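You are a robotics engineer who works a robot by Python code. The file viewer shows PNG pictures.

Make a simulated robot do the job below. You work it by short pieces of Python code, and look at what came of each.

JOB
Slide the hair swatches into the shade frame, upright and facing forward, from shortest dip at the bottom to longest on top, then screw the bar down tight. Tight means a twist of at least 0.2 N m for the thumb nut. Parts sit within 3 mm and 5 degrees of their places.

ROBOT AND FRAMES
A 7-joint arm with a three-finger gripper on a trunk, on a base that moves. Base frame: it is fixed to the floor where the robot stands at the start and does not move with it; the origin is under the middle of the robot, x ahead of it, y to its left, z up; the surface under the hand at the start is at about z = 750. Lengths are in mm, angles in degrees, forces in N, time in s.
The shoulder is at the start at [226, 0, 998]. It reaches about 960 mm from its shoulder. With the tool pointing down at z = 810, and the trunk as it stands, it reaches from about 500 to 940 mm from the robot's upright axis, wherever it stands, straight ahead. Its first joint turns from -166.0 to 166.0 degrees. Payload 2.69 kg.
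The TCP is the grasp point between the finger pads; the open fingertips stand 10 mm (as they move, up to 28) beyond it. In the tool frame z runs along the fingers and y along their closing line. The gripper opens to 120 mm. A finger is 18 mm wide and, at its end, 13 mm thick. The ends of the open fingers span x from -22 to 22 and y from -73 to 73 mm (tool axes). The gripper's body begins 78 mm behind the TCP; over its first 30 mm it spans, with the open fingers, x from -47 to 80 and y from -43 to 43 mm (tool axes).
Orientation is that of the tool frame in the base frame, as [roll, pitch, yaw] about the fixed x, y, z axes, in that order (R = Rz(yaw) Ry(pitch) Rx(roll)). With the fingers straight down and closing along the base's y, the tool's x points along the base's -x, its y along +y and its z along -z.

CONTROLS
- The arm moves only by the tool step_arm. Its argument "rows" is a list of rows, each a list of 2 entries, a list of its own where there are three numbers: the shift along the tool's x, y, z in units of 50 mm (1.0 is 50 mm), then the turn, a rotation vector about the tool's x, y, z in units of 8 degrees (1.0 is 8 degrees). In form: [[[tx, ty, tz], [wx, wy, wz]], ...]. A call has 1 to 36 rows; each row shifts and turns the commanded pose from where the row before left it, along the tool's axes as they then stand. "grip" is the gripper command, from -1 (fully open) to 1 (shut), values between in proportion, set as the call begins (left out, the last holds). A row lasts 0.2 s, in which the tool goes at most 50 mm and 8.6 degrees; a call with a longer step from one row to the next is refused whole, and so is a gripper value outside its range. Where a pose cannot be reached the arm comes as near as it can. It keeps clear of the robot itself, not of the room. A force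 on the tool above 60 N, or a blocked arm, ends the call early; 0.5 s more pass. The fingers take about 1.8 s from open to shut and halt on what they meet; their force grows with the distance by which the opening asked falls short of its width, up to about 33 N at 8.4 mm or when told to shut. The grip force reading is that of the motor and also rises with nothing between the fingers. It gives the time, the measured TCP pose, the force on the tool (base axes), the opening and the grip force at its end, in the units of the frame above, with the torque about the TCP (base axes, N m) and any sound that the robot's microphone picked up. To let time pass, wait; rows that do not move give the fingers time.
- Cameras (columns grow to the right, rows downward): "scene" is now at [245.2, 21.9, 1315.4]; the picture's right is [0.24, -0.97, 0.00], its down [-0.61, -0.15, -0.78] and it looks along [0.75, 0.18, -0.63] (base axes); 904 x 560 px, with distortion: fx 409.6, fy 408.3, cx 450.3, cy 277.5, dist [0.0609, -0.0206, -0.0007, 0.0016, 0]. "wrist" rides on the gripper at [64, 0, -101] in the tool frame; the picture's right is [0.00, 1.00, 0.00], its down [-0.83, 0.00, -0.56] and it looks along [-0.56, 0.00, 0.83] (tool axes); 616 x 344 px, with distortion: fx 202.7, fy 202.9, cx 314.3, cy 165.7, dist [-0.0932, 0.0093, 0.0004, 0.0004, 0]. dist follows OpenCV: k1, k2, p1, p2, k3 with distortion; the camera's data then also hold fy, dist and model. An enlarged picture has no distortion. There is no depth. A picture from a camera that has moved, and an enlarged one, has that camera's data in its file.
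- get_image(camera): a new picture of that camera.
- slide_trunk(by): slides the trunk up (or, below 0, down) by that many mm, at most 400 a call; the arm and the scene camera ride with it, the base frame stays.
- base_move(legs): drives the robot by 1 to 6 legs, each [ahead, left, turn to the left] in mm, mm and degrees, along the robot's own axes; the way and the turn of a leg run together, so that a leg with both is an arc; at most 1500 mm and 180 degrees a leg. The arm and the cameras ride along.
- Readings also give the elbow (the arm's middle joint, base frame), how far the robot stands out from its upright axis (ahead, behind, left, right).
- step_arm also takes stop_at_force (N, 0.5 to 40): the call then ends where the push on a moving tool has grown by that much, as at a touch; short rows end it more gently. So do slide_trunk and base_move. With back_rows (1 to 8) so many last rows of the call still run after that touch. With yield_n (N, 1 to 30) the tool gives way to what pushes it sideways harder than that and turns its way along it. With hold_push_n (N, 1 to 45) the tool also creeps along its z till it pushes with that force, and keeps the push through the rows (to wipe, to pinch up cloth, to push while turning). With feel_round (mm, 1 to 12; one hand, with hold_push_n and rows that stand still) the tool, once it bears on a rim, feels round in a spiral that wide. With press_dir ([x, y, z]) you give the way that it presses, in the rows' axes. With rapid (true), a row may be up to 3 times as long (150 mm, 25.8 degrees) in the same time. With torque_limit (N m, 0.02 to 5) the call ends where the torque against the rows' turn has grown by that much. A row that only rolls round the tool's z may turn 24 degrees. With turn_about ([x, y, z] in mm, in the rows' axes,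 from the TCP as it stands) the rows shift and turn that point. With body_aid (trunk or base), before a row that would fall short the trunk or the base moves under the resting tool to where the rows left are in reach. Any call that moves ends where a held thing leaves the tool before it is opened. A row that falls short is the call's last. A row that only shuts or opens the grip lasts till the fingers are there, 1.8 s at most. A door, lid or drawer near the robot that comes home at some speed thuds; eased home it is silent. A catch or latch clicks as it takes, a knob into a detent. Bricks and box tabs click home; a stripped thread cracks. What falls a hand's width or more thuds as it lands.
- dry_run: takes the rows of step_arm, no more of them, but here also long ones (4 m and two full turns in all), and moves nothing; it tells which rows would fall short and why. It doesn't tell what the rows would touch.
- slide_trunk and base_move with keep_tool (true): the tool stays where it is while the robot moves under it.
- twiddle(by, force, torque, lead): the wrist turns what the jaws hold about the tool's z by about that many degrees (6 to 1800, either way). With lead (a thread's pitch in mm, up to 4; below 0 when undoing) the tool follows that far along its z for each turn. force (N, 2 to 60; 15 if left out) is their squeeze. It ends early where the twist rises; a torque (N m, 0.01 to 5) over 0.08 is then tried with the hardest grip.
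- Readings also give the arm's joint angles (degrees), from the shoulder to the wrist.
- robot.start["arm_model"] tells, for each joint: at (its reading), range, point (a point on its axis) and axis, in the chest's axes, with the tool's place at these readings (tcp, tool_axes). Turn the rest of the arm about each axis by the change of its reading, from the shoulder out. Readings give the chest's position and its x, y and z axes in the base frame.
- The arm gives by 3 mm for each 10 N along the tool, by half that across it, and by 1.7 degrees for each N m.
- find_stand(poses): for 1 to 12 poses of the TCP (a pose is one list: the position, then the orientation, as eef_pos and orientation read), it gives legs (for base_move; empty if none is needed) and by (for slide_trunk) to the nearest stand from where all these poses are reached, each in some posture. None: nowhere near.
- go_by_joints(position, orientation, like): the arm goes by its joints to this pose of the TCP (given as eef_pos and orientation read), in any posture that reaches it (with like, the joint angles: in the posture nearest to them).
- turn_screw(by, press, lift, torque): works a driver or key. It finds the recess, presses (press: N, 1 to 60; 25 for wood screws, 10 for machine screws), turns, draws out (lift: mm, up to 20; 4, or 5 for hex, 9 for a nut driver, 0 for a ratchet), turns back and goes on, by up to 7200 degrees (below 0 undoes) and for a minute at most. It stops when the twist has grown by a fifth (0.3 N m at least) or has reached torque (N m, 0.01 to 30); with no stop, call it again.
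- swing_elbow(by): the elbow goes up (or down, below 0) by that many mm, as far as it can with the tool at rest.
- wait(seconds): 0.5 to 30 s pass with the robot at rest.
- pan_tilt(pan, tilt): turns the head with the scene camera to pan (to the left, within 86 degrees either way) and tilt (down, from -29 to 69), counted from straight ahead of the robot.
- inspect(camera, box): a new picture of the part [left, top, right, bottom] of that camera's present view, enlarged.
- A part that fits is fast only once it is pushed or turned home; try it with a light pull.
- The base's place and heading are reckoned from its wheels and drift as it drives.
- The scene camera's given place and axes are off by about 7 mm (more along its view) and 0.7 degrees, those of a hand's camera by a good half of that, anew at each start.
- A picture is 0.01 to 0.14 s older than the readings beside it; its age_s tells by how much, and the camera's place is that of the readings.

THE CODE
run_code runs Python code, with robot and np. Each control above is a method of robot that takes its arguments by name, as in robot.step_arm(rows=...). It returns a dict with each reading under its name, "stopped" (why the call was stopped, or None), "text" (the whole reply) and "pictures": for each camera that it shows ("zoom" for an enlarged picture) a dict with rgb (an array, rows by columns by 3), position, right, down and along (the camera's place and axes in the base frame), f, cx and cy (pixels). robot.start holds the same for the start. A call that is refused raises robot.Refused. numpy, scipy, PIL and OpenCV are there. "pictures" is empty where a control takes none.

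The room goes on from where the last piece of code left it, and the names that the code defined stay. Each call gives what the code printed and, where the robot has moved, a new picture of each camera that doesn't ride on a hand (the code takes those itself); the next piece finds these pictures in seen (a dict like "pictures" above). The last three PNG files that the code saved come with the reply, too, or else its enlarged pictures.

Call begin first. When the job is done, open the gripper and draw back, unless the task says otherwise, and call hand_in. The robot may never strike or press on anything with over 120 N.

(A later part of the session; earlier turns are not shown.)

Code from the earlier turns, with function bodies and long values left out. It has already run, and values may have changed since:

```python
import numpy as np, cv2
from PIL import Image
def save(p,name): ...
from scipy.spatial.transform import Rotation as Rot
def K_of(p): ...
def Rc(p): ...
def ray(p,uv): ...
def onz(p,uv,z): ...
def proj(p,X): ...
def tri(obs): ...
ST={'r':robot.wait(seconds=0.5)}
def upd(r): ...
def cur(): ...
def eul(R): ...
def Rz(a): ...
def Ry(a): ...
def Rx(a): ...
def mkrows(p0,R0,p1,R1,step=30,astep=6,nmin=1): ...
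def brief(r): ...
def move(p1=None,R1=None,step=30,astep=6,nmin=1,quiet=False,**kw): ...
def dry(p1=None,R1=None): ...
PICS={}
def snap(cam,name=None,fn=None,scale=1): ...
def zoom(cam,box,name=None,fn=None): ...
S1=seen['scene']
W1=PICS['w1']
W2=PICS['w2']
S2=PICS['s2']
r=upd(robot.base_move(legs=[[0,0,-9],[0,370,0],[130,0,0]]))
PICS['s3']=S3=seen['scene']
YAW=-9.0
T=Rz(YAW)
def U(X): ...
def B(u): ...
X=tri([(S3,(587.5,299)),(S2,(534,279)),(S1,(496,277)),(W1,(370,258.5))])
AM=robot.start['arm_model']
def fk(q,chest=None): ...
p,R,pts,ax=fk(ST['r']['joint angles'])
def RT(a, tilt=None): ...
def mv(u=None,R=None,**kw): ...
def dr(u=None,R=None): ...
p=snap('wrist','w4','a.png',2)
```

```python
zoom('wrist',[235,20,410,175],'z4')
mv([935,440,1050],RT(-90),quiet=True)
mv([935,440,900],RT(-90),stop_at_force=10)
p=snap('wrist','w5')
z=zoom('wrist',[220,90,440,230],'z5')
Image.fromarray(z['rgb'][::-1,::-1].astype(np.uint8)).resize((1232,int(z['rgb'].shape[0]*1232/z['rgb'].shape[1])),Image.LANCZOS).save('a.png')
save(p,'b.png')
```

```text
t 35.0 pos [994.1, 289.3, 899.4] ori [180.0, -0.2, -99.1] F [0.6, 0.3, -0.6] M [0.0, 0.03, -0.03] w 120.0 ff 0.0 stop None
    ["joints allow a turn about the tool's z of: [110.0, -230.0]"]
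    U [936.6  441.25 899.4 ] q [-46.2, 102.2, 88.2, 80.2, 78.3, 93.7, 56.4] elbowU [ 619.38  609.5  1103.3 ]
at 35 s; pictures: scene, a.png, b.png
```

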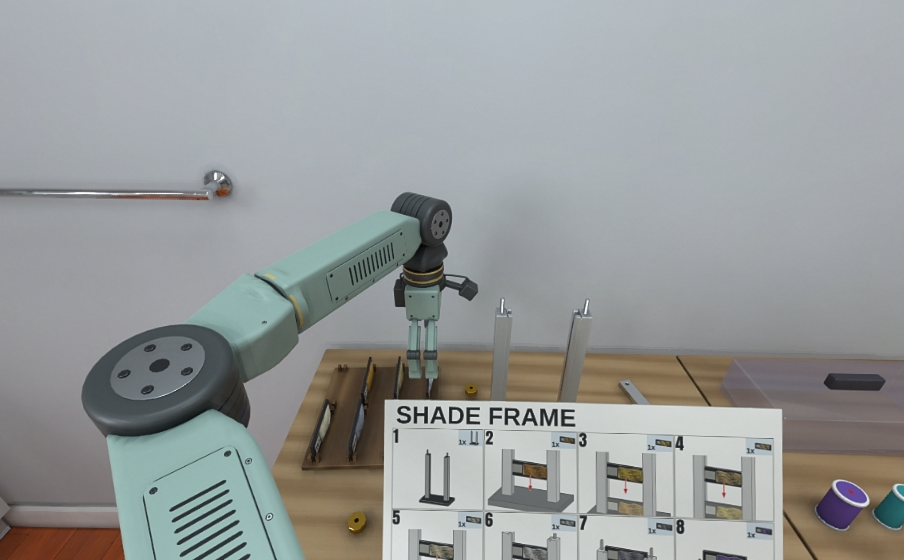

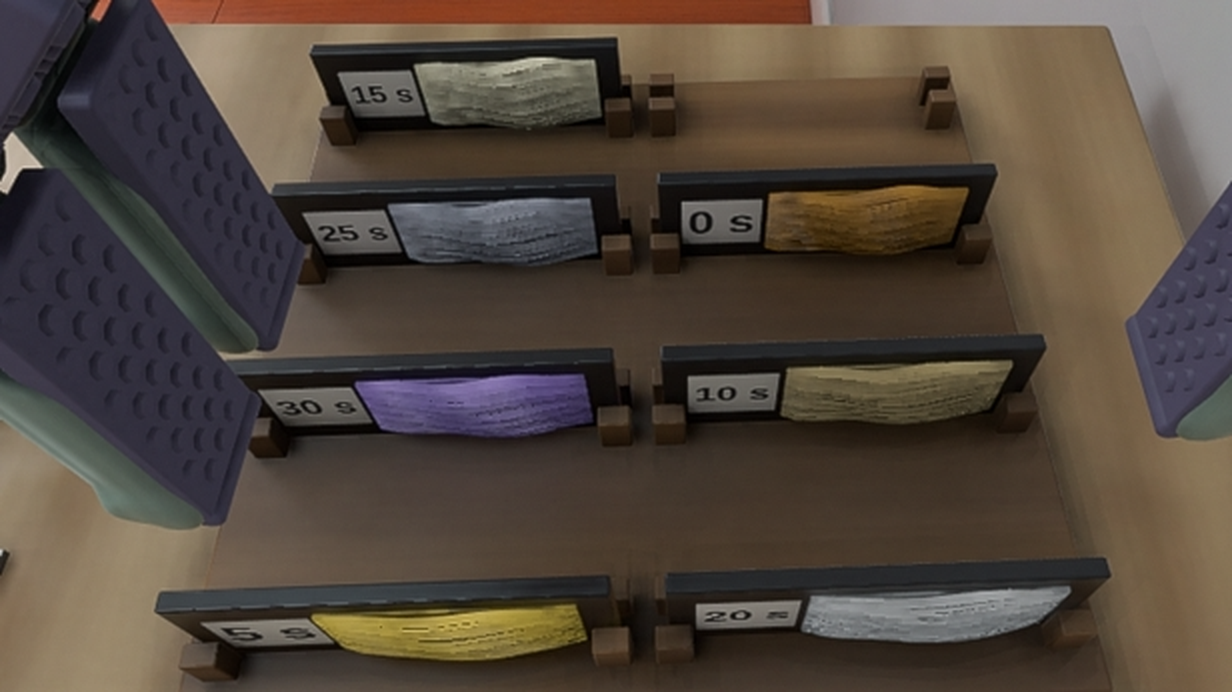

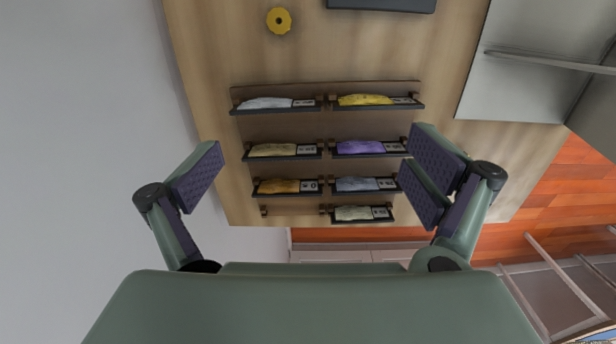

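```python
CAL=[]
NUT={'n1':np.array([978.,346,760]),'n2':np.array([723.,518,760])}
def zoom_at(cam,Xu,half=50,name=None,fn=None,p=None):
    if p is None:p=snap(cam)
    H,W=p['rgb'].shape[:2]
    c=(B(Xu)-p['position'])@Rc(p)
    if c[2]<=10 or abs(c[0]/c[2])>1.6 or abs(c[1]/c[2])>1.0: return None
    uv=proj(p,B(Xu))
    if not(4<uv[0]<W-4 and 4<uv[1]<H-4): return None
    hh=half*H/W
    x=np.clip(uv[0],half,W-half);y=np.clip(uv[1],hh,H-hh)
    return zoom(cam,[x-half,y-hh,x+half,y+hh],name,fn)
def calview():
    p=snap('wrist')
    for k,X in NUT.items():
        z=zoom_at('wrist',X,50,p=p)
        if z is not None: CAL.append((k,z))
calview()
for u,a in [([900,500,900],-45),([920,520,900],0),([900,520,1000],0),([880,520,960],45),([860,500,960],90),([860,480,880],90)]:
    r=robot.dry_run(rows=mkrows(*cur(),B(u),RT(a),50,8))
    if 'every row' not in r['text']: print(r['text']);break
    mv(u,RT(a),step=25); upd(robot.wait(seconds=0.5)); calview()
def sheet(items,fn,sz=200,n=6):
    ims=[]
    for z,c in items:
        im=Image.fromarray(z['rgb'].astype(np.uint8)).crop((int(c[0])-sz//2,int(c[1])-sz//2,int(c[0])+sz//2,int(c[1])+sz//2)); ims.append(im)
    out=Image.new('RGB',(sz*n,sz*((len(ims)+n-1)//n)))
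    for i,im in enumerate(ims): out.paste(im,(sz*(i%n),sz*(i//n)))
    out.save(fn)
sheet([(z,proj(z,B(NUT[k]))) for k,z in CAL],'a.png'); print([k for k,z in CAL])
```

```text
t 37.0 pos [968.8, 350.7, 901.7] ori [-179.8, -0.2, -54.0] F [0.0, -0.5, -0.2] M [0.0, 0.01, 0.02] w 120.0 ff 0.1 stop None
    ["joints allow a turn about the tool's z of: [160.0, -190.0]"]
    U [902.01 497.94 901.7 ] q [-56.1, 104.9, 89.3, 87.2, 75.3, 91.3, 14.3] elbowU [ 575.27  652.12 1120.1 ]
t 39.5 pos [989.5, 371.2, 899.6] ori [179.9, 0.2, -8.8] F [0.3, -0.6, 0.0] M [-0.01, -0.02, -0.03] w 120.0 ff 0.0 stop None
    ["joints allow a turn about the tool's z of: [200.0, -150.0]"]
    U [919.25 521.42 899.6 ] q [-54.4, 106.8, 93.5, 80.8, 72.7, 89.5, -25.3] elbowU [ 581.05  641.19 1128.7 ]
t 41.5 pos [967.8, 372.5, 1000.4] ori [180.0, -0.2, -9.0] F [-0.4, 0.2, 1.0] M [-0.01, 0.0, 0.03] w 120.0 ff 0.1 stop None
    ["joints allow a turn about the tool's z of: [200.0, -150.0]"]
    U [ 897.61  519.31 1000.4 ] q [-56.6, 114.2, 86.9, 79.3, 66.7, 97.0, -24.2] elbowU [ 560.    637.96 1177.3 ]
t 44.0 pos [951.9, 375.6, 962.1] ori [179.8, 0.0, 36.1] F [0.8, 0.4, 0.2] M [0.02, 0.01, 0.03] w 120.0 ff 0.0 stop None
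    ["joints allow a turn about the tool's z of: [240.0, -100.0]"]
    U [881.42 519.89 962.1 ] q [-60.2, 110.9, 86.4, 87.0, 69.3, 94.2, -72.8] elbowU [ 549.19  657.61 1155.2 ]
t 46.5 pos [928.5, 360.2, 960.6] ori [180.0, -0.3, 81.1] F [-0.7, -0.6, -0.4] M [0.04, 0.01, -0.01] w 120.0 ff 0.1 stop None
    ["joints allow a turn about the tool's z of: [290.0, -50.0]"]
    U [860.72 501.01 960.6 ] q [-62.0, 112.7, 86.6, 92.7, 67.4, 92.2, -121.3] elbowU [ 537.33  657.05 1168.4 ]
t 48.2 pos [926.3, 337.9, 877.7] ori [-179.8, 0.3, 81.0] F [-0.7, 0.9, 0.9] M [0.02, 0.0, 0.02] w 120.0 ff 0.0 stop None
    ["joints allow a turn about the tool's z of: [300.0, -50.0]"]
    U [862.04 478.65 877.7 ] q [-60.4, 106.8, 92.1, 98.1, 73.2, 85.6, -126.0] elbowU [ 550.37  663.57 1133.4 ]
['n2', 'n2', 'n1', 'n2', 'n1', 'n2', 'n1', 'n2', 'n1', 'n2', 'n1', 'n2']
at 49 s; pictures: scene, a.png
```

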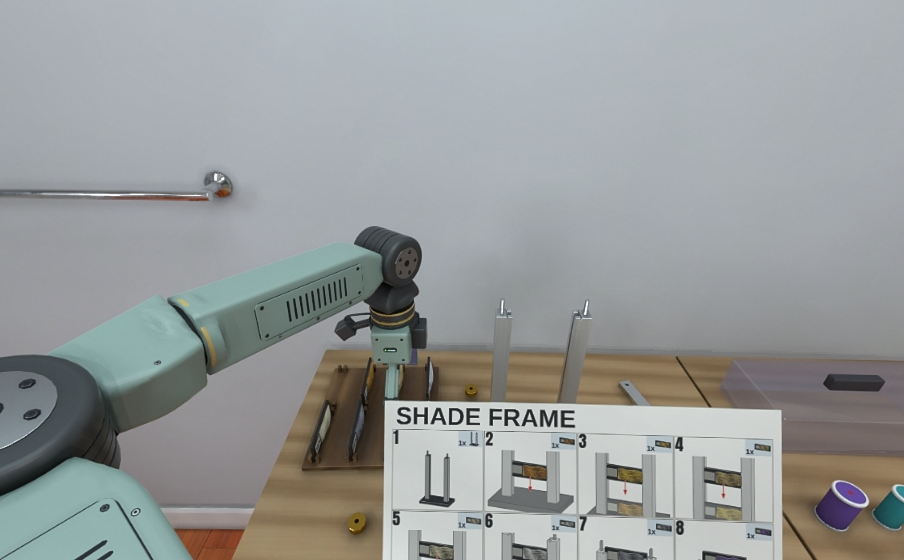

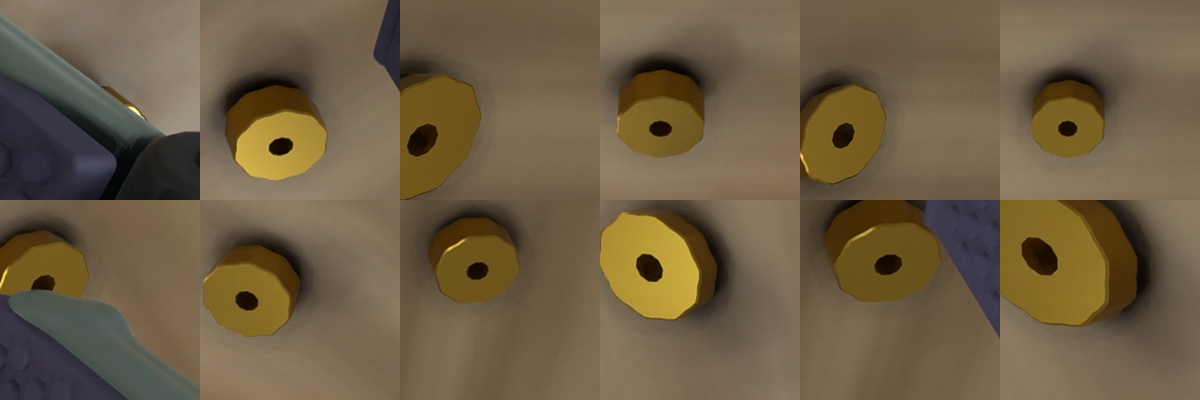

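```python
from scipy import ndimage as ndi
from scipy.optimize import least_squares
def hole(z,guess,rad=45):
    im=z['rgb'].astype(float); g=im[...,0]*0.5+im[...,1]*0.5
    x0,y0=int(guess[0]),int(guess[1])
    yy,xx=np.mgrid[:g.shape[0],:g.shape[1]]
    d=np.hypot(xx-x0,yy-y0)
    gold=((im[...,0]-im[...,2])>55)&(im[...,2]<0.55*im[...,0])&(d<rad)
    lev=np.median(g[gold]); lo=np.median(g[d<3])
    m=(g<(lev+lo)/2)&(d<rad)
    l,n=ndi.label(m); k=l[y0,x0]
    if k==0: return None
    mm=ndi.binary_fill_holes(l==k)
    return np.array([xx[mm].mean(),yy[mm].mean()]),mm.sum()
offs={1:(81,146),2:(22,140),3:(60,128),4:(43,135),5:(67,128),7:(46,100),8:(77,70),9:(49,68),10:(88,64),11:(39,56)}
OBS=[]
for i,o in offs.items():
    k,z=CAL[i];c=proj(z,B(NUT[k]));g=(int(c[0])-100+o[0],int(c[1])-100+o[1])
    h=hole(z,g);print(i,k,g,h);OBS.append((k,z,h[0]))
OBS.append(('n1',PICS['w5'],np.array([279.3,20.8])))
OBS.append(('n1',PICS['w4'],np.array([275.4,34.2])))
OBS.append(('n2',PICS['w4'],np.array([391.5,117.4])))
def fixcam(p,x):
    q=dict(p);R=Rc(p);q['position']=np.array(p['position'])+R@x[:3]
    R2=R@Rot.from_rotvec(np.radians(x[3:6])).as_matrix()
    q['right'],q['down'],q['along']=R2.T;return q
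def fit(OBS,init,w=0.3):
    names=list(init)
    def res(x):
        out=[]
        for k,z,uv in OBS:
            i=names.index(k);o,v=ray(fixcam(z,x[:6]),uv);d=x[6+3*i:9+3*i]-o
            out+=list(d-v*(d@v))
        return np.r_[out,w*x[:3]/3,w*x[3:6]/0.3]
    s=least_squares(res,np.r_[np.zeros(6),np.concatenate([B(init[k]) for k in names])])
    r=s.fun[:-6].reshape(-1,3)
    cov=np.linalg.inv(s.jac.T@s.jac)*w**2
    print('he',s.x[:6],'+-',np.sqrt(np.diag(cov))[:6]);print('res',np.linalg.norm(r,axis=1))
    P={k:U(s.x[6+3*i:9+3*i]) for i,k in enumerate(names)}
    for k in P:print(k,P[k])
    return s.x[:6],P
HE,P=fit(OBS,NUT)
```

```text
1 n2 (281, 219) (array([280.56, 219.08]), np.int64(324))
2 n1 (205, 231) (array([205.05, 230.67]), np.int64(685))
3 n2 (273, 200) (array([273.18, 200.36]), np.int64(266))
4 n1 (231, 227) (array([230.79, 227.32]), np.int64(408))
5 n2 (276, 205) (array([276.24, 205.23]), np.int64(226))
7 n2 (264, 176) (array([264.35, 176.31]), np.int64(331))
8 n1 (280, 142) (array([280.08, 142.61]), np.int64(290))
9 n2 (275, 155) (array([274.92, 154.51]), np.int64(550))
10 n1 (287, 136) (array([286.7 , 136.31]), np.int64(423))
11 n2 (272, 144) (array([272.13, 143.88]), np.int64(974))
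he [-0.29 -0.79 -0.46  0.1   0.58 -0.58] +- [0.51 1.73 2.5  0.07 0.11 0.19]
res [0.31 0.91 0.38 0.76 0.77 1.44 1.57 0.9  0.89 0.89 0.77 0.29 0.44]
n1 [972.94 362.41 762.95]
n2 [715.07 525.71 761.92]
at 49 s; pictures: none, as the robot has not moved
```

```python
def big(p,fn,s=2,flip=False):
    a=p['rgb'].astype(np.uint8)
    if flip:a=a[::-1,::-1]
    im=Image.fromarray(a);im.resize((int(im.width*s),int(im.height*s)),Image.LANCZOS).save(fn)
mv([925,570,900],RT(90),step=25); upd(robot.wait(seconds=0.5))
p=snap('wrist','w6'); z=zoom_at('wrist',[925,520,790],130,'z6'); big(z,'a.png')
mv([965,520,900],RT(0),step=25); upd(robot.wait(seconds=0.5))
p=snap('wrist','w7'); z=zoom_at('wrist',[935,520,790],150,'z7'); big(z,'b.png')
big(PICS['z5'],'c.png')
```

```text
t 50.1 pos [1002.0, 423.5, 901.1] ori [-179.9, -0.1, 80.9] F [1.0, -0.4, 0.5] M [0.01, 0.0, -0.05] w 120.0 ff 0.0 stop None
    ["joints allow a turn about the tool's z of: [280.0, -70.0]"]
    U [923.41 575.03 901.1 ] q [-56.6, 105.8, 93.8, 75.6, 73.7, 90.4, -107.8] elbowU [ 571.79  651.06 1122.8 ]
t 54.1 pos [1033.1, 360.3, 898.4] ori [-179.8, 0.2, -9.1] F [-0.4, 0.1, -0.2] M [0.0, 0.02, -0.02] w 120.0 ff 0.1 stop None
    ["joints allow a turn about the tool's z of: [190.0, -150.0]"]
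    U [964.02 517.48 898.4 ] q [-46.6, 101.9, 90.4, 68.3, 78.7, 94.3, -21.2] elbowU [ 617.07  617.03 1101.8 ]
at 55 s; pictures: scene, a.png, b.png, c.png
```

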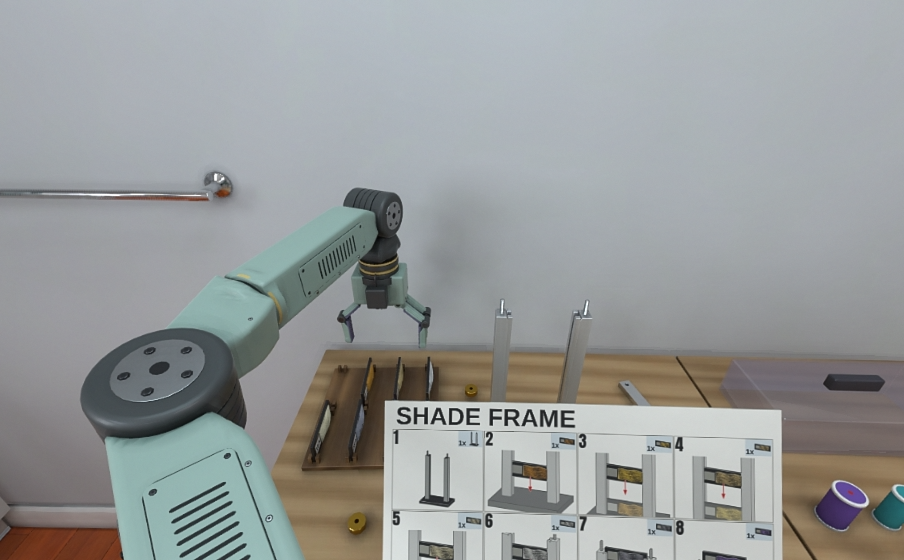

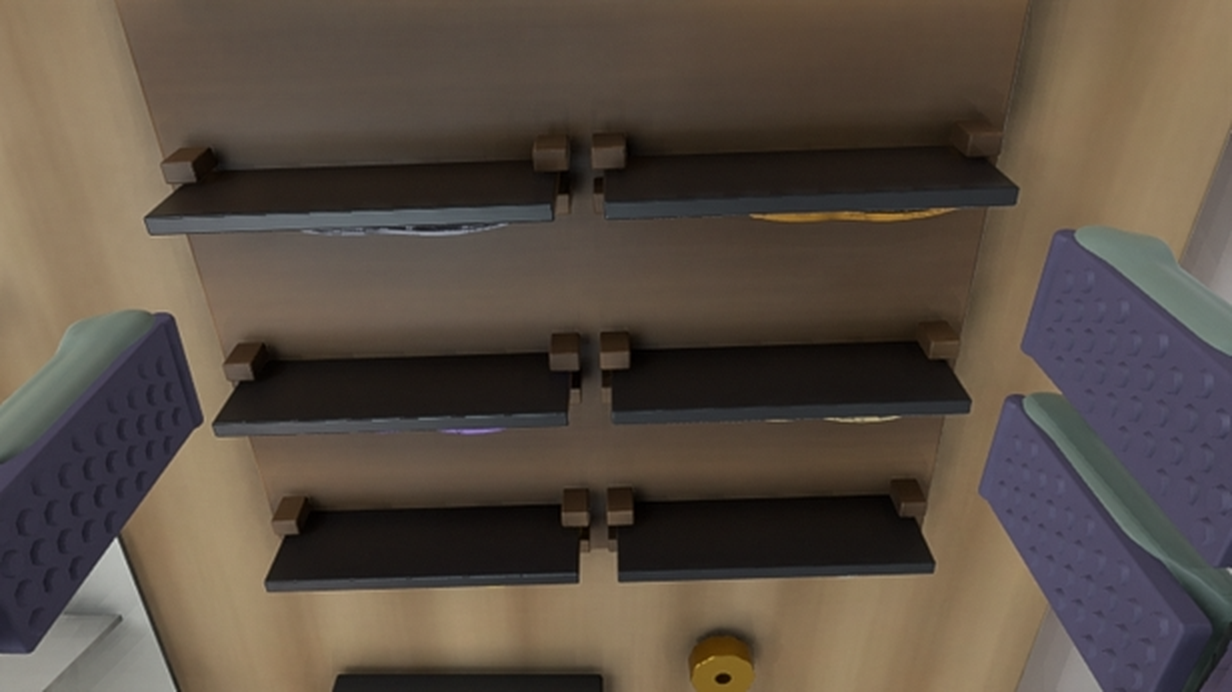

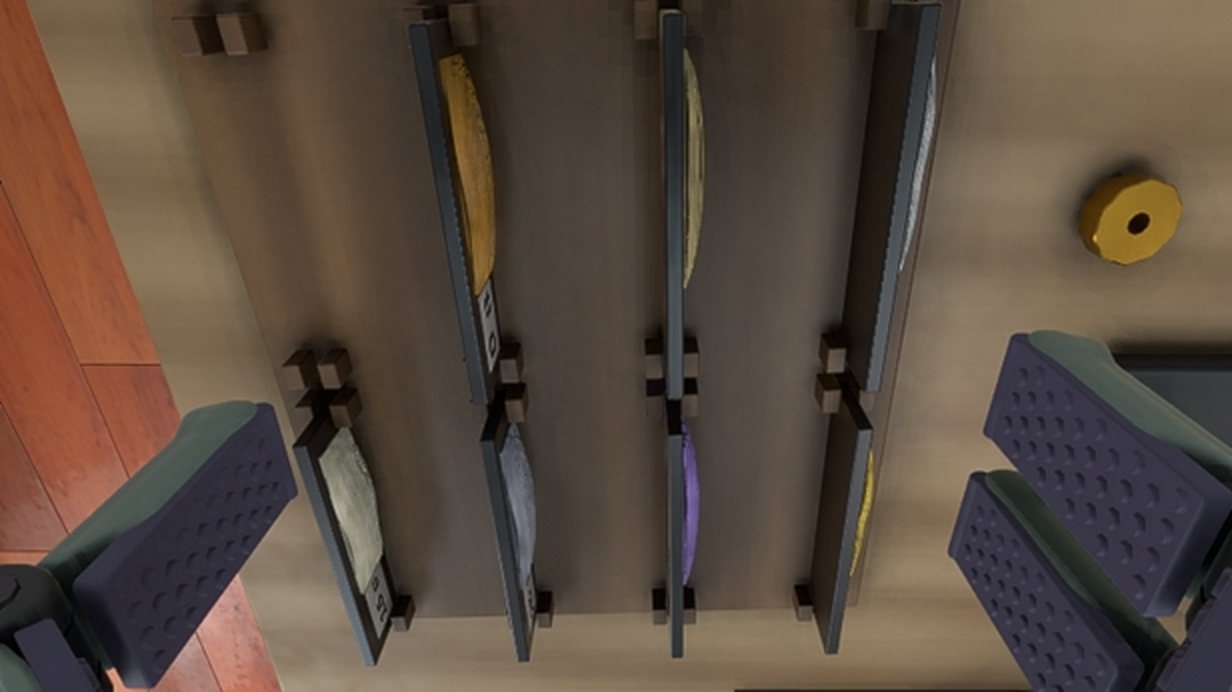

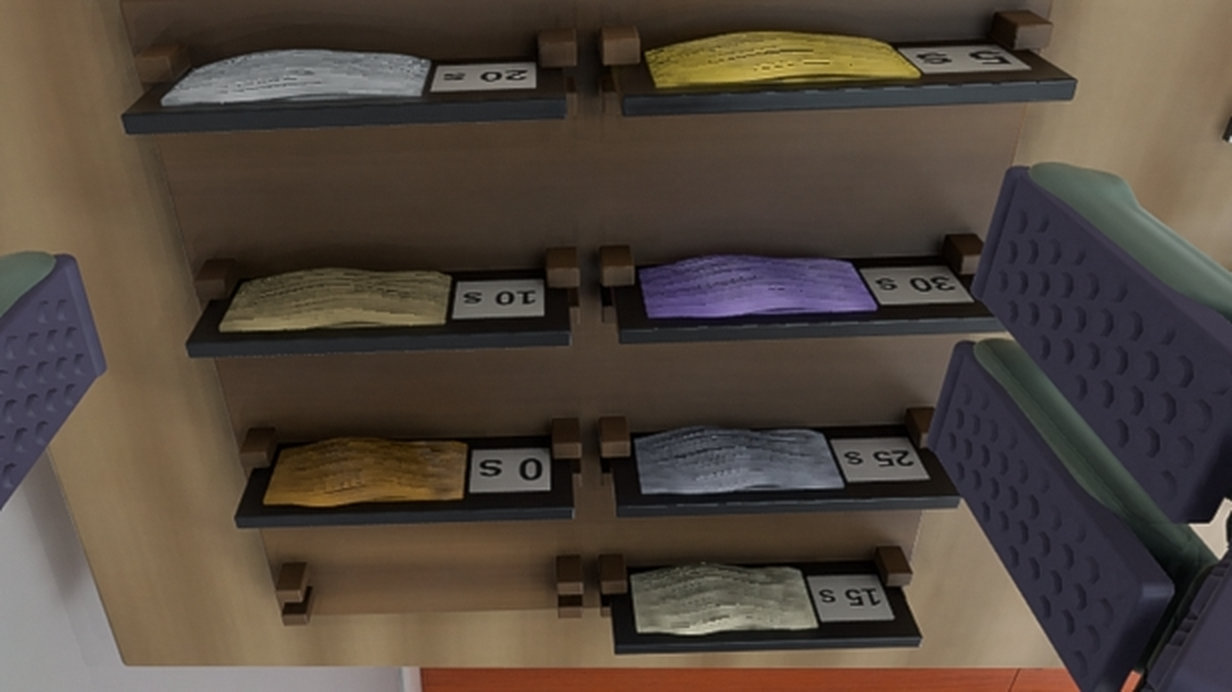

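```python
pts={'z5':{'20f':(124.5,123.5),'20n':(564.5,108.5),'5f':(623,105.5),'5n':(1074.5,89),'10f':(189,350),'10n':(571,338.5),'30f':(619,336),'0f':(236.5,521.5),'0n':(574,512),'25f':(616,511),'25n':(958.5,501.5),'15f':(615,648.5),'15n':(920,640.5)},
'z6':{'25n':(147.5,226),'25f':(553,212.5),'0n':(606,210.5),'0f':(1016.5,195),'30n':(215.5,429.5),'30f':(567,418.5),'10n':(613,416.5),'10f':(969,405.5),'5n':(266.5,586),'5f':(579,577.5),'20n':(619,577),'20f':(934,568),'n1':(723,678)},
'z7':{'0f':(419,25),'0n':(479.5,404),'10f':(673,14),'10n':(675,398),'20f':(931.5,4),'20n':(872,391),'15f':(300,446),'15n':(370.5,665),'25f':(487.5,441),'25n':(523.5,661),'30f':(675,435),'30n':(677.5,657),'5f':(865,429),'5n':(831.5,653),'n1':(1138,223)}}
OBS2=list(OBS);init=dict(NUT)
for z,d in pts.items():
    for k,uv in d.items():
        OBS2.append((k,PICS[z],np.array(uv)/2-0.25));init.setdefault(k,np.array([900.,500,795]))
HE,P=fit(OBS2,init)
for c in [0,5,10,15,20,25,30]:
    a,b=P[f'{c}n'],P[f'{c}f'];print(c,(a+b)/2,np.linalg.norm(b-a),np.degrees(np.arctan2(*(b-a)[1::-1])))
```

```text
he [-2.3  -0.66  1.47  0.18  1.21 -1.45] +- [0.33 1.7  2.45 0.05 0.08 0.09]
res [0.72 0.82 0.59 0.43 0.5  1.39 1.71 1.1  0.32 0.91 0.86 0.96 0.36 0.33 0.52 0.32 0.67 0.45 0.51 0.51 0.34 0.22 0.63 0.76 0.05 0.07 0.93 0.56 0.19 0.37 0.18
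 0.55 0.41 0.34 0.72 0.36 0.64 0.32 0.23 0.62 0.28 0.66 0.75 0.53 0.78 0.05 0.07 0.66 0.91 0.54 0.18 0.48 1.1  1.17]
n1 [975.14 363.77 761.07]
n2 [714.3  522.57 760.52]
20f [1028.71  451.02  792.35]
20n [931.23 444.18 792.4 ]
5f [918.45 443.37 792.17]
5n [820.44 436.25 791.67]
10f [1024.46  510.22  791.97]
10n [926.68 503.35 792.09]
30f [914.17 502.36 792.13]
0f [1020.42  569.26  791.66]
0n [922.52 562.33 791.88]
25f [910.02 561.17 792.11]
25n [812.16 554.46 791.8 ]
15f [906.27 619.34 792.84]
15n [809.21 612.6  792.61]
30n [814.69 494.04 789.51]
0 [971.47 565.8  791.77] 98.1472361247298 4.045627324618726
5 [869.44 439.81 791.92] 98.26918119634799 4.156799769950466
10 [975.57 506.79 792.03] 98.01856380045538 4.019943793046942
15 [857.74 615.97 792.72] 97.28867058920956 3.972867997468843
20 [979.97 447.6  792.37] 97.71196752374262 4.011846556254787
25 [861.09 557.82 791.95] 98.08967182054965 3.919604916481363
30 [864.43 498.2  790.82] 99.86211641625466 4.782861373757359
at 55 s; pictures: none, as the robot has not moved
```

```python
def grip(g,n=1,**kw):
    r=upd(robot.step_arm(rows=[[[0,0,0],[0,0,0]]]*n,grip=float(g),**kw)); return r
def gw(w): return 1-2*w/120.
z=zoom('wrist',[190,100,450,245],'f120');big(z,'a.png')
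brief(grip(gw(30))); z=zoom('wrist',[230,90,400,200],'f30');big(z,'b.png')
brief(grip(1)); z=zoom('wrist',[230,90,400,200],'f0');big(z,'c.png')
```

```text
t 56.2 pos [1033.1, 360.1, 898.8] ori [-179.9, 0.2, -9.0] F [-0.1, 0.5, 0.0] M [0.03, -0.01, 0.01] w 29.7 ff 0.1 stop None
    ['mean force: [0.06, 0.13, -0.02]', "joints allow a turn about the tool's z of: [190.0, -150.0]"]
t 57.0 pos [1033.1, 360.2, 898.8] ori [-179.9, 0.2, -9.0] F [-0.4, 1.0, 0.8] M [0.0, 0.0, 0.01] w 0.0 ff 11.4 stop None
    ['mean force: [0.0, 0.07, -0.04]', "joints allow a turn about the tool's z of: [190.0, -150.0]"]
at 57 s; pictures: scene, a.png, b.png, c.png
```

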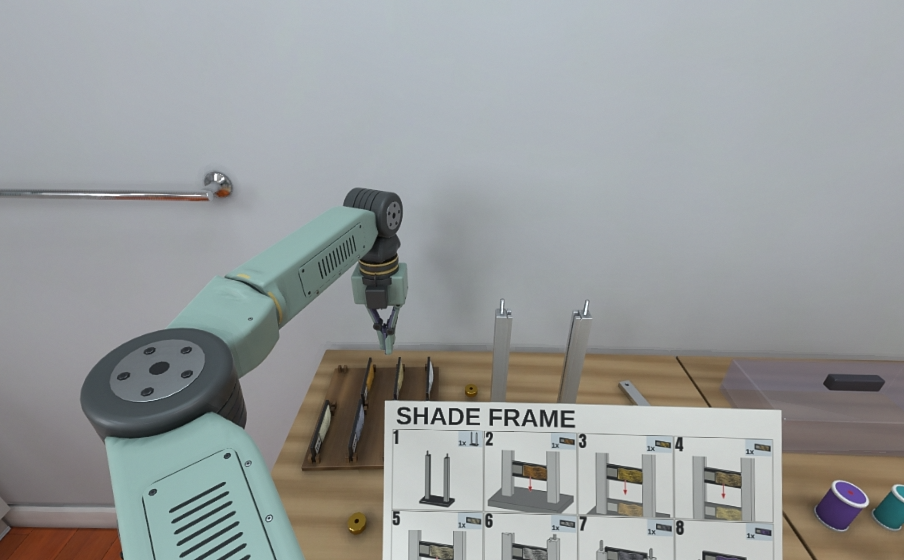

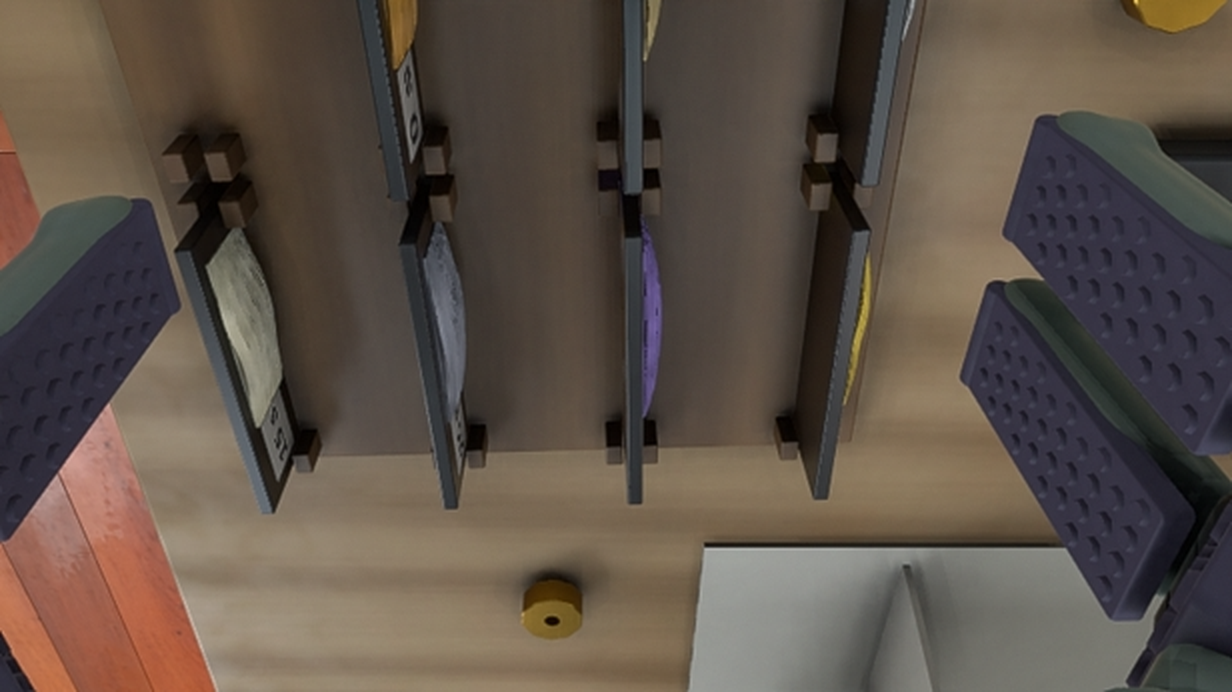

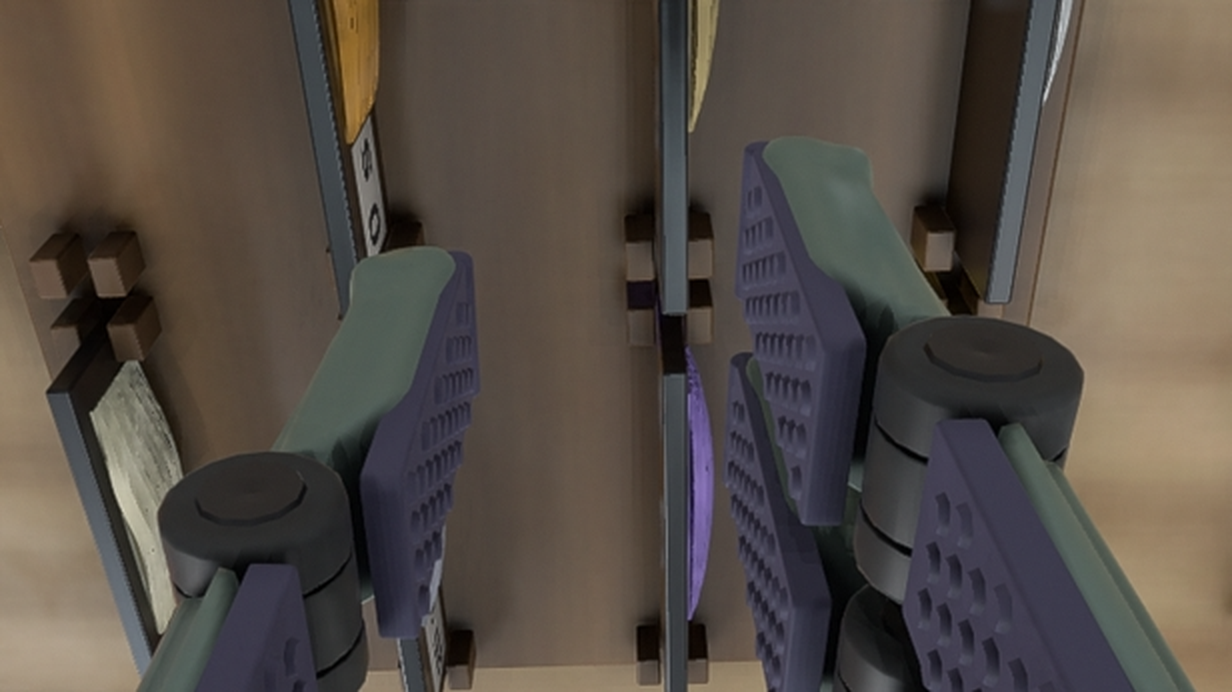

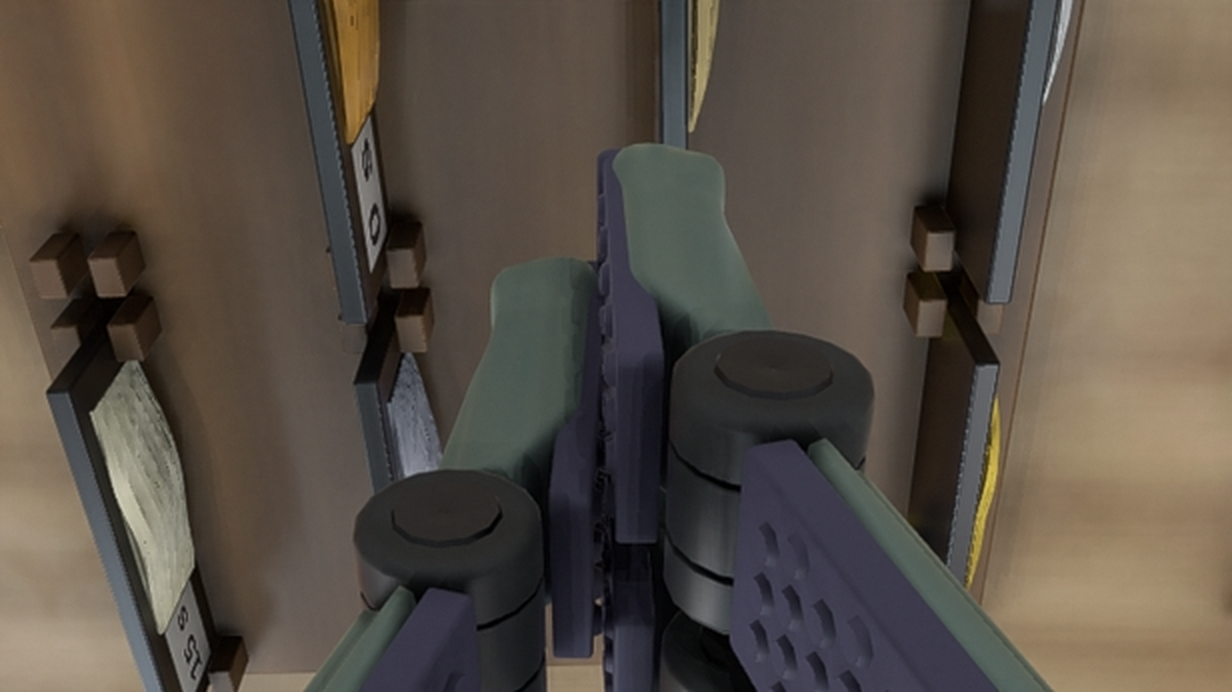

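```python
def totool(p,o,v):
    t,R=p['tcp']; return (o-t)@R, v@R
def ontool(p,uv,axis,val,he=None):
    q=p if he is None else fixcam(p,he)
    o,v=totool(p,*ray(q,uv)); return o+v*(val-o[axis])/v[axis]
h2=lambda uv:np.array(uv)/2-0.25
for he in [np.zeros(6),HE]:
    print('he',he)
    for n,L in {'f120':[((150,200),9),((180,308),-9),((1040,117),22),((1004,236),4),((990,283),-4),((961,379),-22)],'f30':[((472,254),9),((479,392),-9),((745,146),22),((737,292),4),((732,358),-4),((725,480),-22)],'f0':[((598,153),22)]}.items():
        zt={'f120':10,'f30':27.5,'f0':28}[n]
        print(n,[ontool(PICS[n],h2(uv),2,zt,he).round(1).tolist()[:2] for uv,x in L])
        print('    z by x',[ontool(PICS[n],h2(uv),0,x,he).round(1).tolist()[1:] for uv,x in L])
p=PICS['w7'];print(totool(p,p['position'],p['along']),totool(p,p['position'],p['right']))
```

```text
he [0. 0. 0. 0. 0. 0.]
f120 [[7.5, -58.9], [-10.4, -59.2], [20.3, 60.5], [2.6, 60.4], [-5.2, 60.4], [-23.0, 60.3]]
    z by x [[-57.4, 7.0], [-58.1, 7.9], [58.1, 5.6], [59.0, 7.4], [59.3, 8.0], [59.6, 8.7]]
f30 [[7.6, -14.4], [-10.3, -14.6], [20.2, 15.5], [3.1, 15.7], [-5.5, 15.6], [-22.9, 15.8]]
    z by x [[-14.0, 24.2], [-14.3, 25.2], [14.9, 22.1], [15.5, 25.5], [15.3, 24.7], [15.6, 26.2]]
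f0 [[19.1, -0.1]]
    z by x [[-0.0, 19.7]]
he [-2.3  -0.66  1.47  0.18  1.21 -1.45]
f120 [[6.7, -57.9], [-10.9, -57.6], [22.9, 59.1], [5.5, 59.6], [-2.2, 59.8], [-19.7, 60.3]]
    z by x [[-55.6, 5.5], [-56.2, 7.2], [60.4, 12.3], [61.1, 12.8], [61.5, 12.9], [62.0, 13.1]]
f30 [[8.0, -14.2], [-9.6, -13.8], [21.3, 14.9], [4.5, 15.6], [-3.9, 15.8], [-21.0, 16.6]]
    z by x [[-14.0, 25.2], [-13.7, 26.5], [14.6, 25.5], [15.8, 28.6], [15.9, 27.7], [16.8, 29.0]]
f0 [[19.8, -0.5]]
    z by x [[-0.5, 21.7]]
(array([  64.45,    1.2 , -102.83]), array([-0.56,  0.  ,  0.83])) (array([  64.45,    1.2 , -102.83]), array([0.01, 1.  , 0.  ]))
at 57 s; pictures: none, as the robot has not moved
```

```python
for z,d in pts.items():
    p=PICS[z]
    Q={k:U(onz(p,h2(uv),792)) for k,uv in d.items()}
    print(z,U(p['tcp'][0]),eul(p['tcp'][1]),totool(p,p['position'],p['right']))
    for c in [0,5,10,15,20,25,30]:
        if f'{c}n' in Q and f'{c}f' in Q:
            a,b=Q[f'{c}n'],Q[f'{c}f'];print('  ',c,(a+b)/2,np.linalg.norm(b-a).round(2),np.degrees(np.arctan2(*(b-a)[1::-1])).round(2))
for k,z,uv in OBS: print(k,U(onz(z,uv,761.5)),U(z['tcp'][0]),eul(z['tcp'][1]),totool(z,z['position'],z['right']))
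```

```text
z5 [936.6  441.25 899.4 ] [-180.    -0.2  -99.1] (array([  64.23,   -1.42, -101.68]), array([0., 1., 0.]))
   0 [976.55 567.29 792.  ] 99.23 2.35
   5 [869.58 443.45 792.  ] 98.81 2.22
   10 [978.63 507.83 792.  ] 99.05 2.18
   15 [863.04 622.26 792.  ] 98.44 2.49
   20 [981.22 447.86 792.  ] 98.71 2.08
   25 [865.43 562.83 792.  ] 98.73 2.32
z6 [923.48 574.64 901.3 ] [179.9  -0.2  81. ] (array([  64.44,   -1.77, -102.48]), array([0., 1., 0.]))
   0 [970.78 563.5  792.  ] 98.87 2.45
   5 [863.32 439.11 792.  ] 99.76 2.3
   10 [972.85 503.82 792.  ] 98.77 2.31
   20 [975.29 443.45 792.  ] 99.03 2.41
   25 [858.71 558.94 792.  ] 99.65 2.19
   30 [861.02 499.08 792.  ] 99.31 2.34
z7 [964.03 517.38 898.7 ] [-179.9    0.2   -9. ] (array([  64.45,    1.2 , -102.83]), array([0.01, 1.  , 0.  ]))
   0 [972.2 566.  792. ] 98.84 1.89
   5 [865.88 442.31 792.  ] 98.2 2.43
   10 [974.69 506.23 792.  ] 98.92 2.2
   15 [858.15 621.48 792.  ] 98.8 2.08
   20 [977.23 446.49 792.  ] 98.45 2.26
   25 [860.63 561.41 792.  ] 98.36 2.18
   30 [863.27 501.74 792.  ] 98.29 2.5
n2 [714.55 530.5  761.5 ] [902.26 497.67 901.8 ] [-179.9    0.   -54.1] (array([  62.95,    1.2 , -102.6 ]), array([0.01, 1.  , 0.  ]))
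n1 [970.14 361.77 761.5 ] [919.26 521.32 899.8 ] [180.    0.2  -8.9] (array([  65.39,    1.04, -103.03]), array([ 0.,  1., -0.]))
n2 [712.85 529.53 761.5 ] [919.26 521.32 899.8 ] [180.    0.2  -8.9] (array([  65.39,    1.04, -103.03]), array([ 0.,  1., -0.]))
n1 [969.19 361.64 761.5 ] [897.81 519.34 999.9 ] [180.   -0.1  -9. ] (array([  65.07,   -0.05, -101.59]), array([ 0.,  1., -0.]))
n2 [712.64 529.19 761.5 ] [897.81 519.34 999.9 ] [180.   -0.1  -9. ] (array([  65.07,   -0.05, -101.59]), array([ 0.,  1., -0.]))
n2 [712.72 529.36 761.5 ] [880.76 518.97 960.5 ] [179.8  -0.2  35.9] (array([  65.41,   -1.69, -101.28]), array([0.01, 1.  , 0.  ]))
n1 [968.43 358.38 761.5 ] [860.65 500.8  960.8 ] [180.   -0.2  81.1] (array([  64.49,   -0.23, -100.88]), array([0., 1., 0.]))
n2 [712.53 525.89 761.5 ] [860.65 500.8  960.8 ] [180.   -0.2  81.1] (array([  64.49,   -0.23, -100.88]), array([0., 1., 0.]))
n1 [971.49 358.91 761.5 ] [862.1  478.86 878.1 ] [-179.9    0.3   81. ] (array([  64.91,   -0.52, -103.34]), array([ 0.01,  1.  , -0.  ]))
n2 [714.84 526.02 761.5 ] [862.1  478.86 878.1 ] [-179.9    0.3   81. ] (array([  64.91,   -0.52, -103.34]), array([ 0.01,  1.  , -0.  ]))
n1 [973.7  363.84 761.5 ] [936.6  441.25 899.4 ] [-180.    -0.2  -99.1] (array([  64.23,   -1.42, -101.68]), array([0., 1., 0.]))
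n1 [973.85 363.09 761.5 ] [ 899.79  430.76 1108.1 ] [180.    0.  -99.2] (array([  64.79,    0.95, -102.2 ]), array([0.01, 1.  , 0.  ]))
n2 [718.58 530.26 761.5 ] [ 899.79  430.76 1108.1 ] [180.    0.  -99.2] (array([  64.79,    0.95, -102.2 ]), array([0.01, 1.  , 0.  ]))
at 57 s; pictures: none, as the robot has not moved
```

```python
grip(gw(36))
RCN=np.array([[0,1,0],[-0.83,0,-0.56],[-0.56,0,0.83]]).T
a_=np.arctan2(0.5549,0.8319); RCN=np.array([[0,1,0],[-np.cos(a_),0,-np.sin(a_)],[-np.sin(a_),0,np.cos(a_)]]).T
CN=np.array([64,0,-101.])
def tcp_from_cam(p):
    R=Rc(p)@RCN.T; return np.array(p['position'])-R@CN,R
LOG=[]
for i in range(10):
    d=[0,-4,0] if i<6 else [-4,0,0]
    r=upd(robot.step_arm(rows=[[(np.array(d)/50).tolist(),[0,0,0]]]+[[[0,0,0],[0,0,0]]]*2))
    p=snap('wrist');t,R=tcp_from_cam(p)
    z=zoom_at('wrist',[714,528,761.5],50,p=p)
    LOG.append((r,p,z))
    print(U(r['eef_pos']),r['orientation'],'|',U(t),eul(R),'|',U(fk(r['joint angles'])[0]))
sheet([(z,proj(z,B([714,528,761.5]))) for r,p,z in LOG],'a.png')
```

```text
[963.33 521.82 899.8 ] [-179.9, 0.3, -9.0] | [964.36 519.83 901.42] [-179.94    0.38   -8.77] | [962.72 520.85 900.8 ]
[964.78 524.18 898.6 ] [-179.9, 0.2, -9.0] | [964.01 522.71 901.17] [179.98   0.42  -8.72] | [962.9  523.01 901.04]
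[963.64 527.54 899.5 ] [-179.9, 0.2, -9.0] | [964.39 528.82 901.07] [179.98   0.33  -8.62] | [962.77 527.86 901.4 ]
[963.93 530.83 900.1 ] [-179.9, 0.2, -9.0] | [963.52 532.17 901.42] [-179.94    0.37   -8.61] | [962.63 532.22 900.24]
[963.7  534.84 899.7 ] [-179.9, 0.2, -9.0] | [963.52 535.9  900.55] [-179.95    0.31   -8.64] | [962.3  536.14 900.59]
[964.58 538.83 899.2 ] [-179.9, 0.3, -9.0] | [964.67 539.94 900.18] [179.99   0.33  -8.73] | [962.61 538.84 900.92]
[960.17 539.85 900.2 ] [-179.9, 0.2, -9.0] | [960.29 541.33 901.32] [-179.91    0.29   -8.73] | [958.49 540.17 901.45]
[956.27 540.85 900.  ] [-179.9, 0.2, -9.0] | [956.15 539.68 900.1 ] [179.98   0.36  -8.71] | [954.27 540.81 899.94]
[951.2  538.94 898.9 ] [-179.9, 0.2, -9.0] | [950.73 541.04 900.62] [-179.92    0.29   -8.75] | [950.25 539.38 900.39]
[948.06 540.26 899.1 ] [-179.9, 0.2, -9.0] | [947.28 538.78 900.17] [-179.9     0.33   -8.72] | [946.33 539.39 900.44]
at 65 s; pictures: scene, a.png
```

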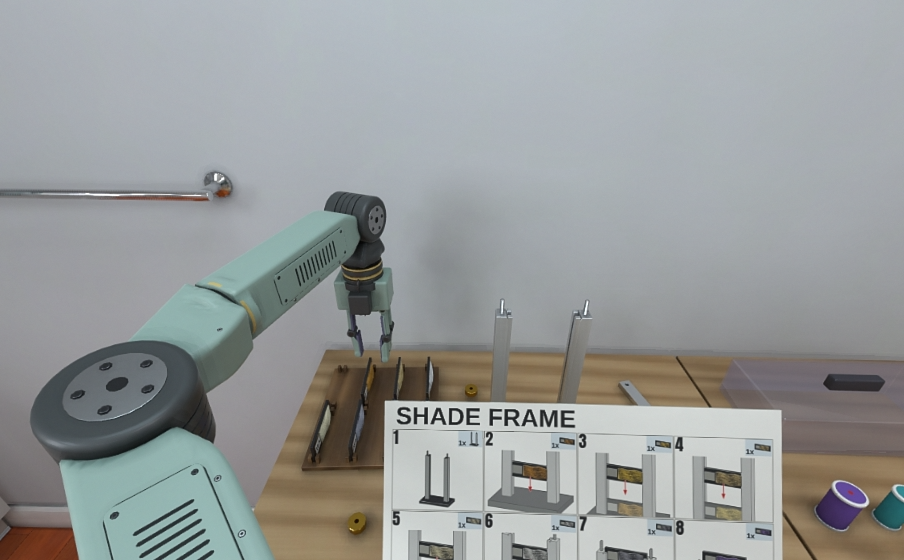

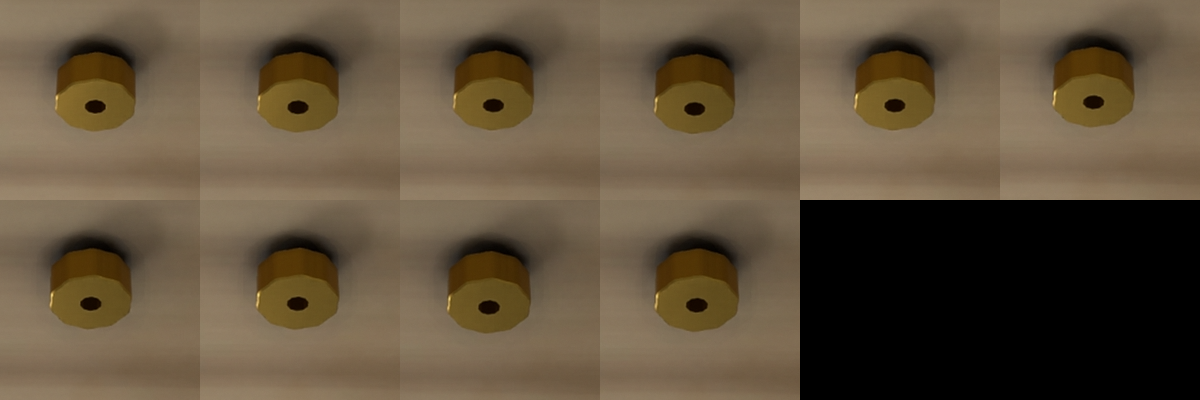

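```python
for r,p,z in LOG:
    c=proj(z,B([714,528,761.5]));h=hole(z,(c[0]-5,c[1]+5))[0]
    X=onz(z,h,761.5)
    t,R=tcp_from_cam(p)
    print(U(X),'implied tcp',U(t-X+B([714,528,761.5])),'eef',U(r['eef_pos']),'fk',U(fk(r['joint angles'])[0]))
d=np.array([totool(p,p['position'],p['right'])[0] for r,p,z in LOG]);print(d.mean(0),d.std(0))
d=np.array([Rot.from_matrix(p['tcp'][1].T@Rc(p)@RCN.T).as_rotvec(degrees=True) for r,p,z in LOG]);print(d.mean(0),d.std(0))
```

```text
[711.22 529.67 761.5 ] implied tcp [967.14 518.16 901.42] eef [963.33 521.82 899.8 ] fk [962.8  520.86 900.73]
[710.66 528.99 761.5 ] implied tcp [967.35 521.72 901.17] eef [964.78 524.18 898.6 ] fk [962.99 523.02 900.96]
[711.91 530.5  761.5 ] implied tcp [966.49 526.32 901.07] eef [963.64 527.54 899.5 ] fk [962.85 527.86 901.31]
[710.3  529.94 761.5 ] implied tcp [967.23 530.23 901.42] eef [963.93 530.83 900.1 ] fk [962.72 532.22 900.15]
[711.89 529.75 761.5 ] implied tcp [965.63 534.15 900.55] eef [963.7  534.84 899.7 ] fk [962.39 536.14 900.5 ]
[713.35 530.17 761.5 ] implied tcp [965.32 537.77 900.18] eef [964.58 538.83 899.2 ] fk [962.7  538.86 900.84]
[712.69 530.99 761.5 ] implied tcp [961.6  538.33 901.32] eef [960.17 539.85 900.2 ] fk [958.49 540.17 901.45]
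[712.54 528.87 761.5 ] implied tcp [957.61 538.81 900.1 ] eef [956.27 540.85 900.  ] fk [954.27 540.79 899.93]
[710.99 531.63 761.5 ] implied tcp [953.75 537.41 900.62] eef [951.2  538.94 898.9 ] fk [950.25 539.38 900.39]
[711.85 529.18 761.5 ] implied tcp [949.43 537.6  900.17] eef [948.06 540.26 899.1 ] fk [946.33 539.39 900.44]
[  64.13   -0.68 -102.16] [0.53 1.49 0.6 ]
[-0.07 -0.12 -0.3 ] [0.05 0.05 0.05]
at 65 s; pictures: none, as the robot has not moved
```

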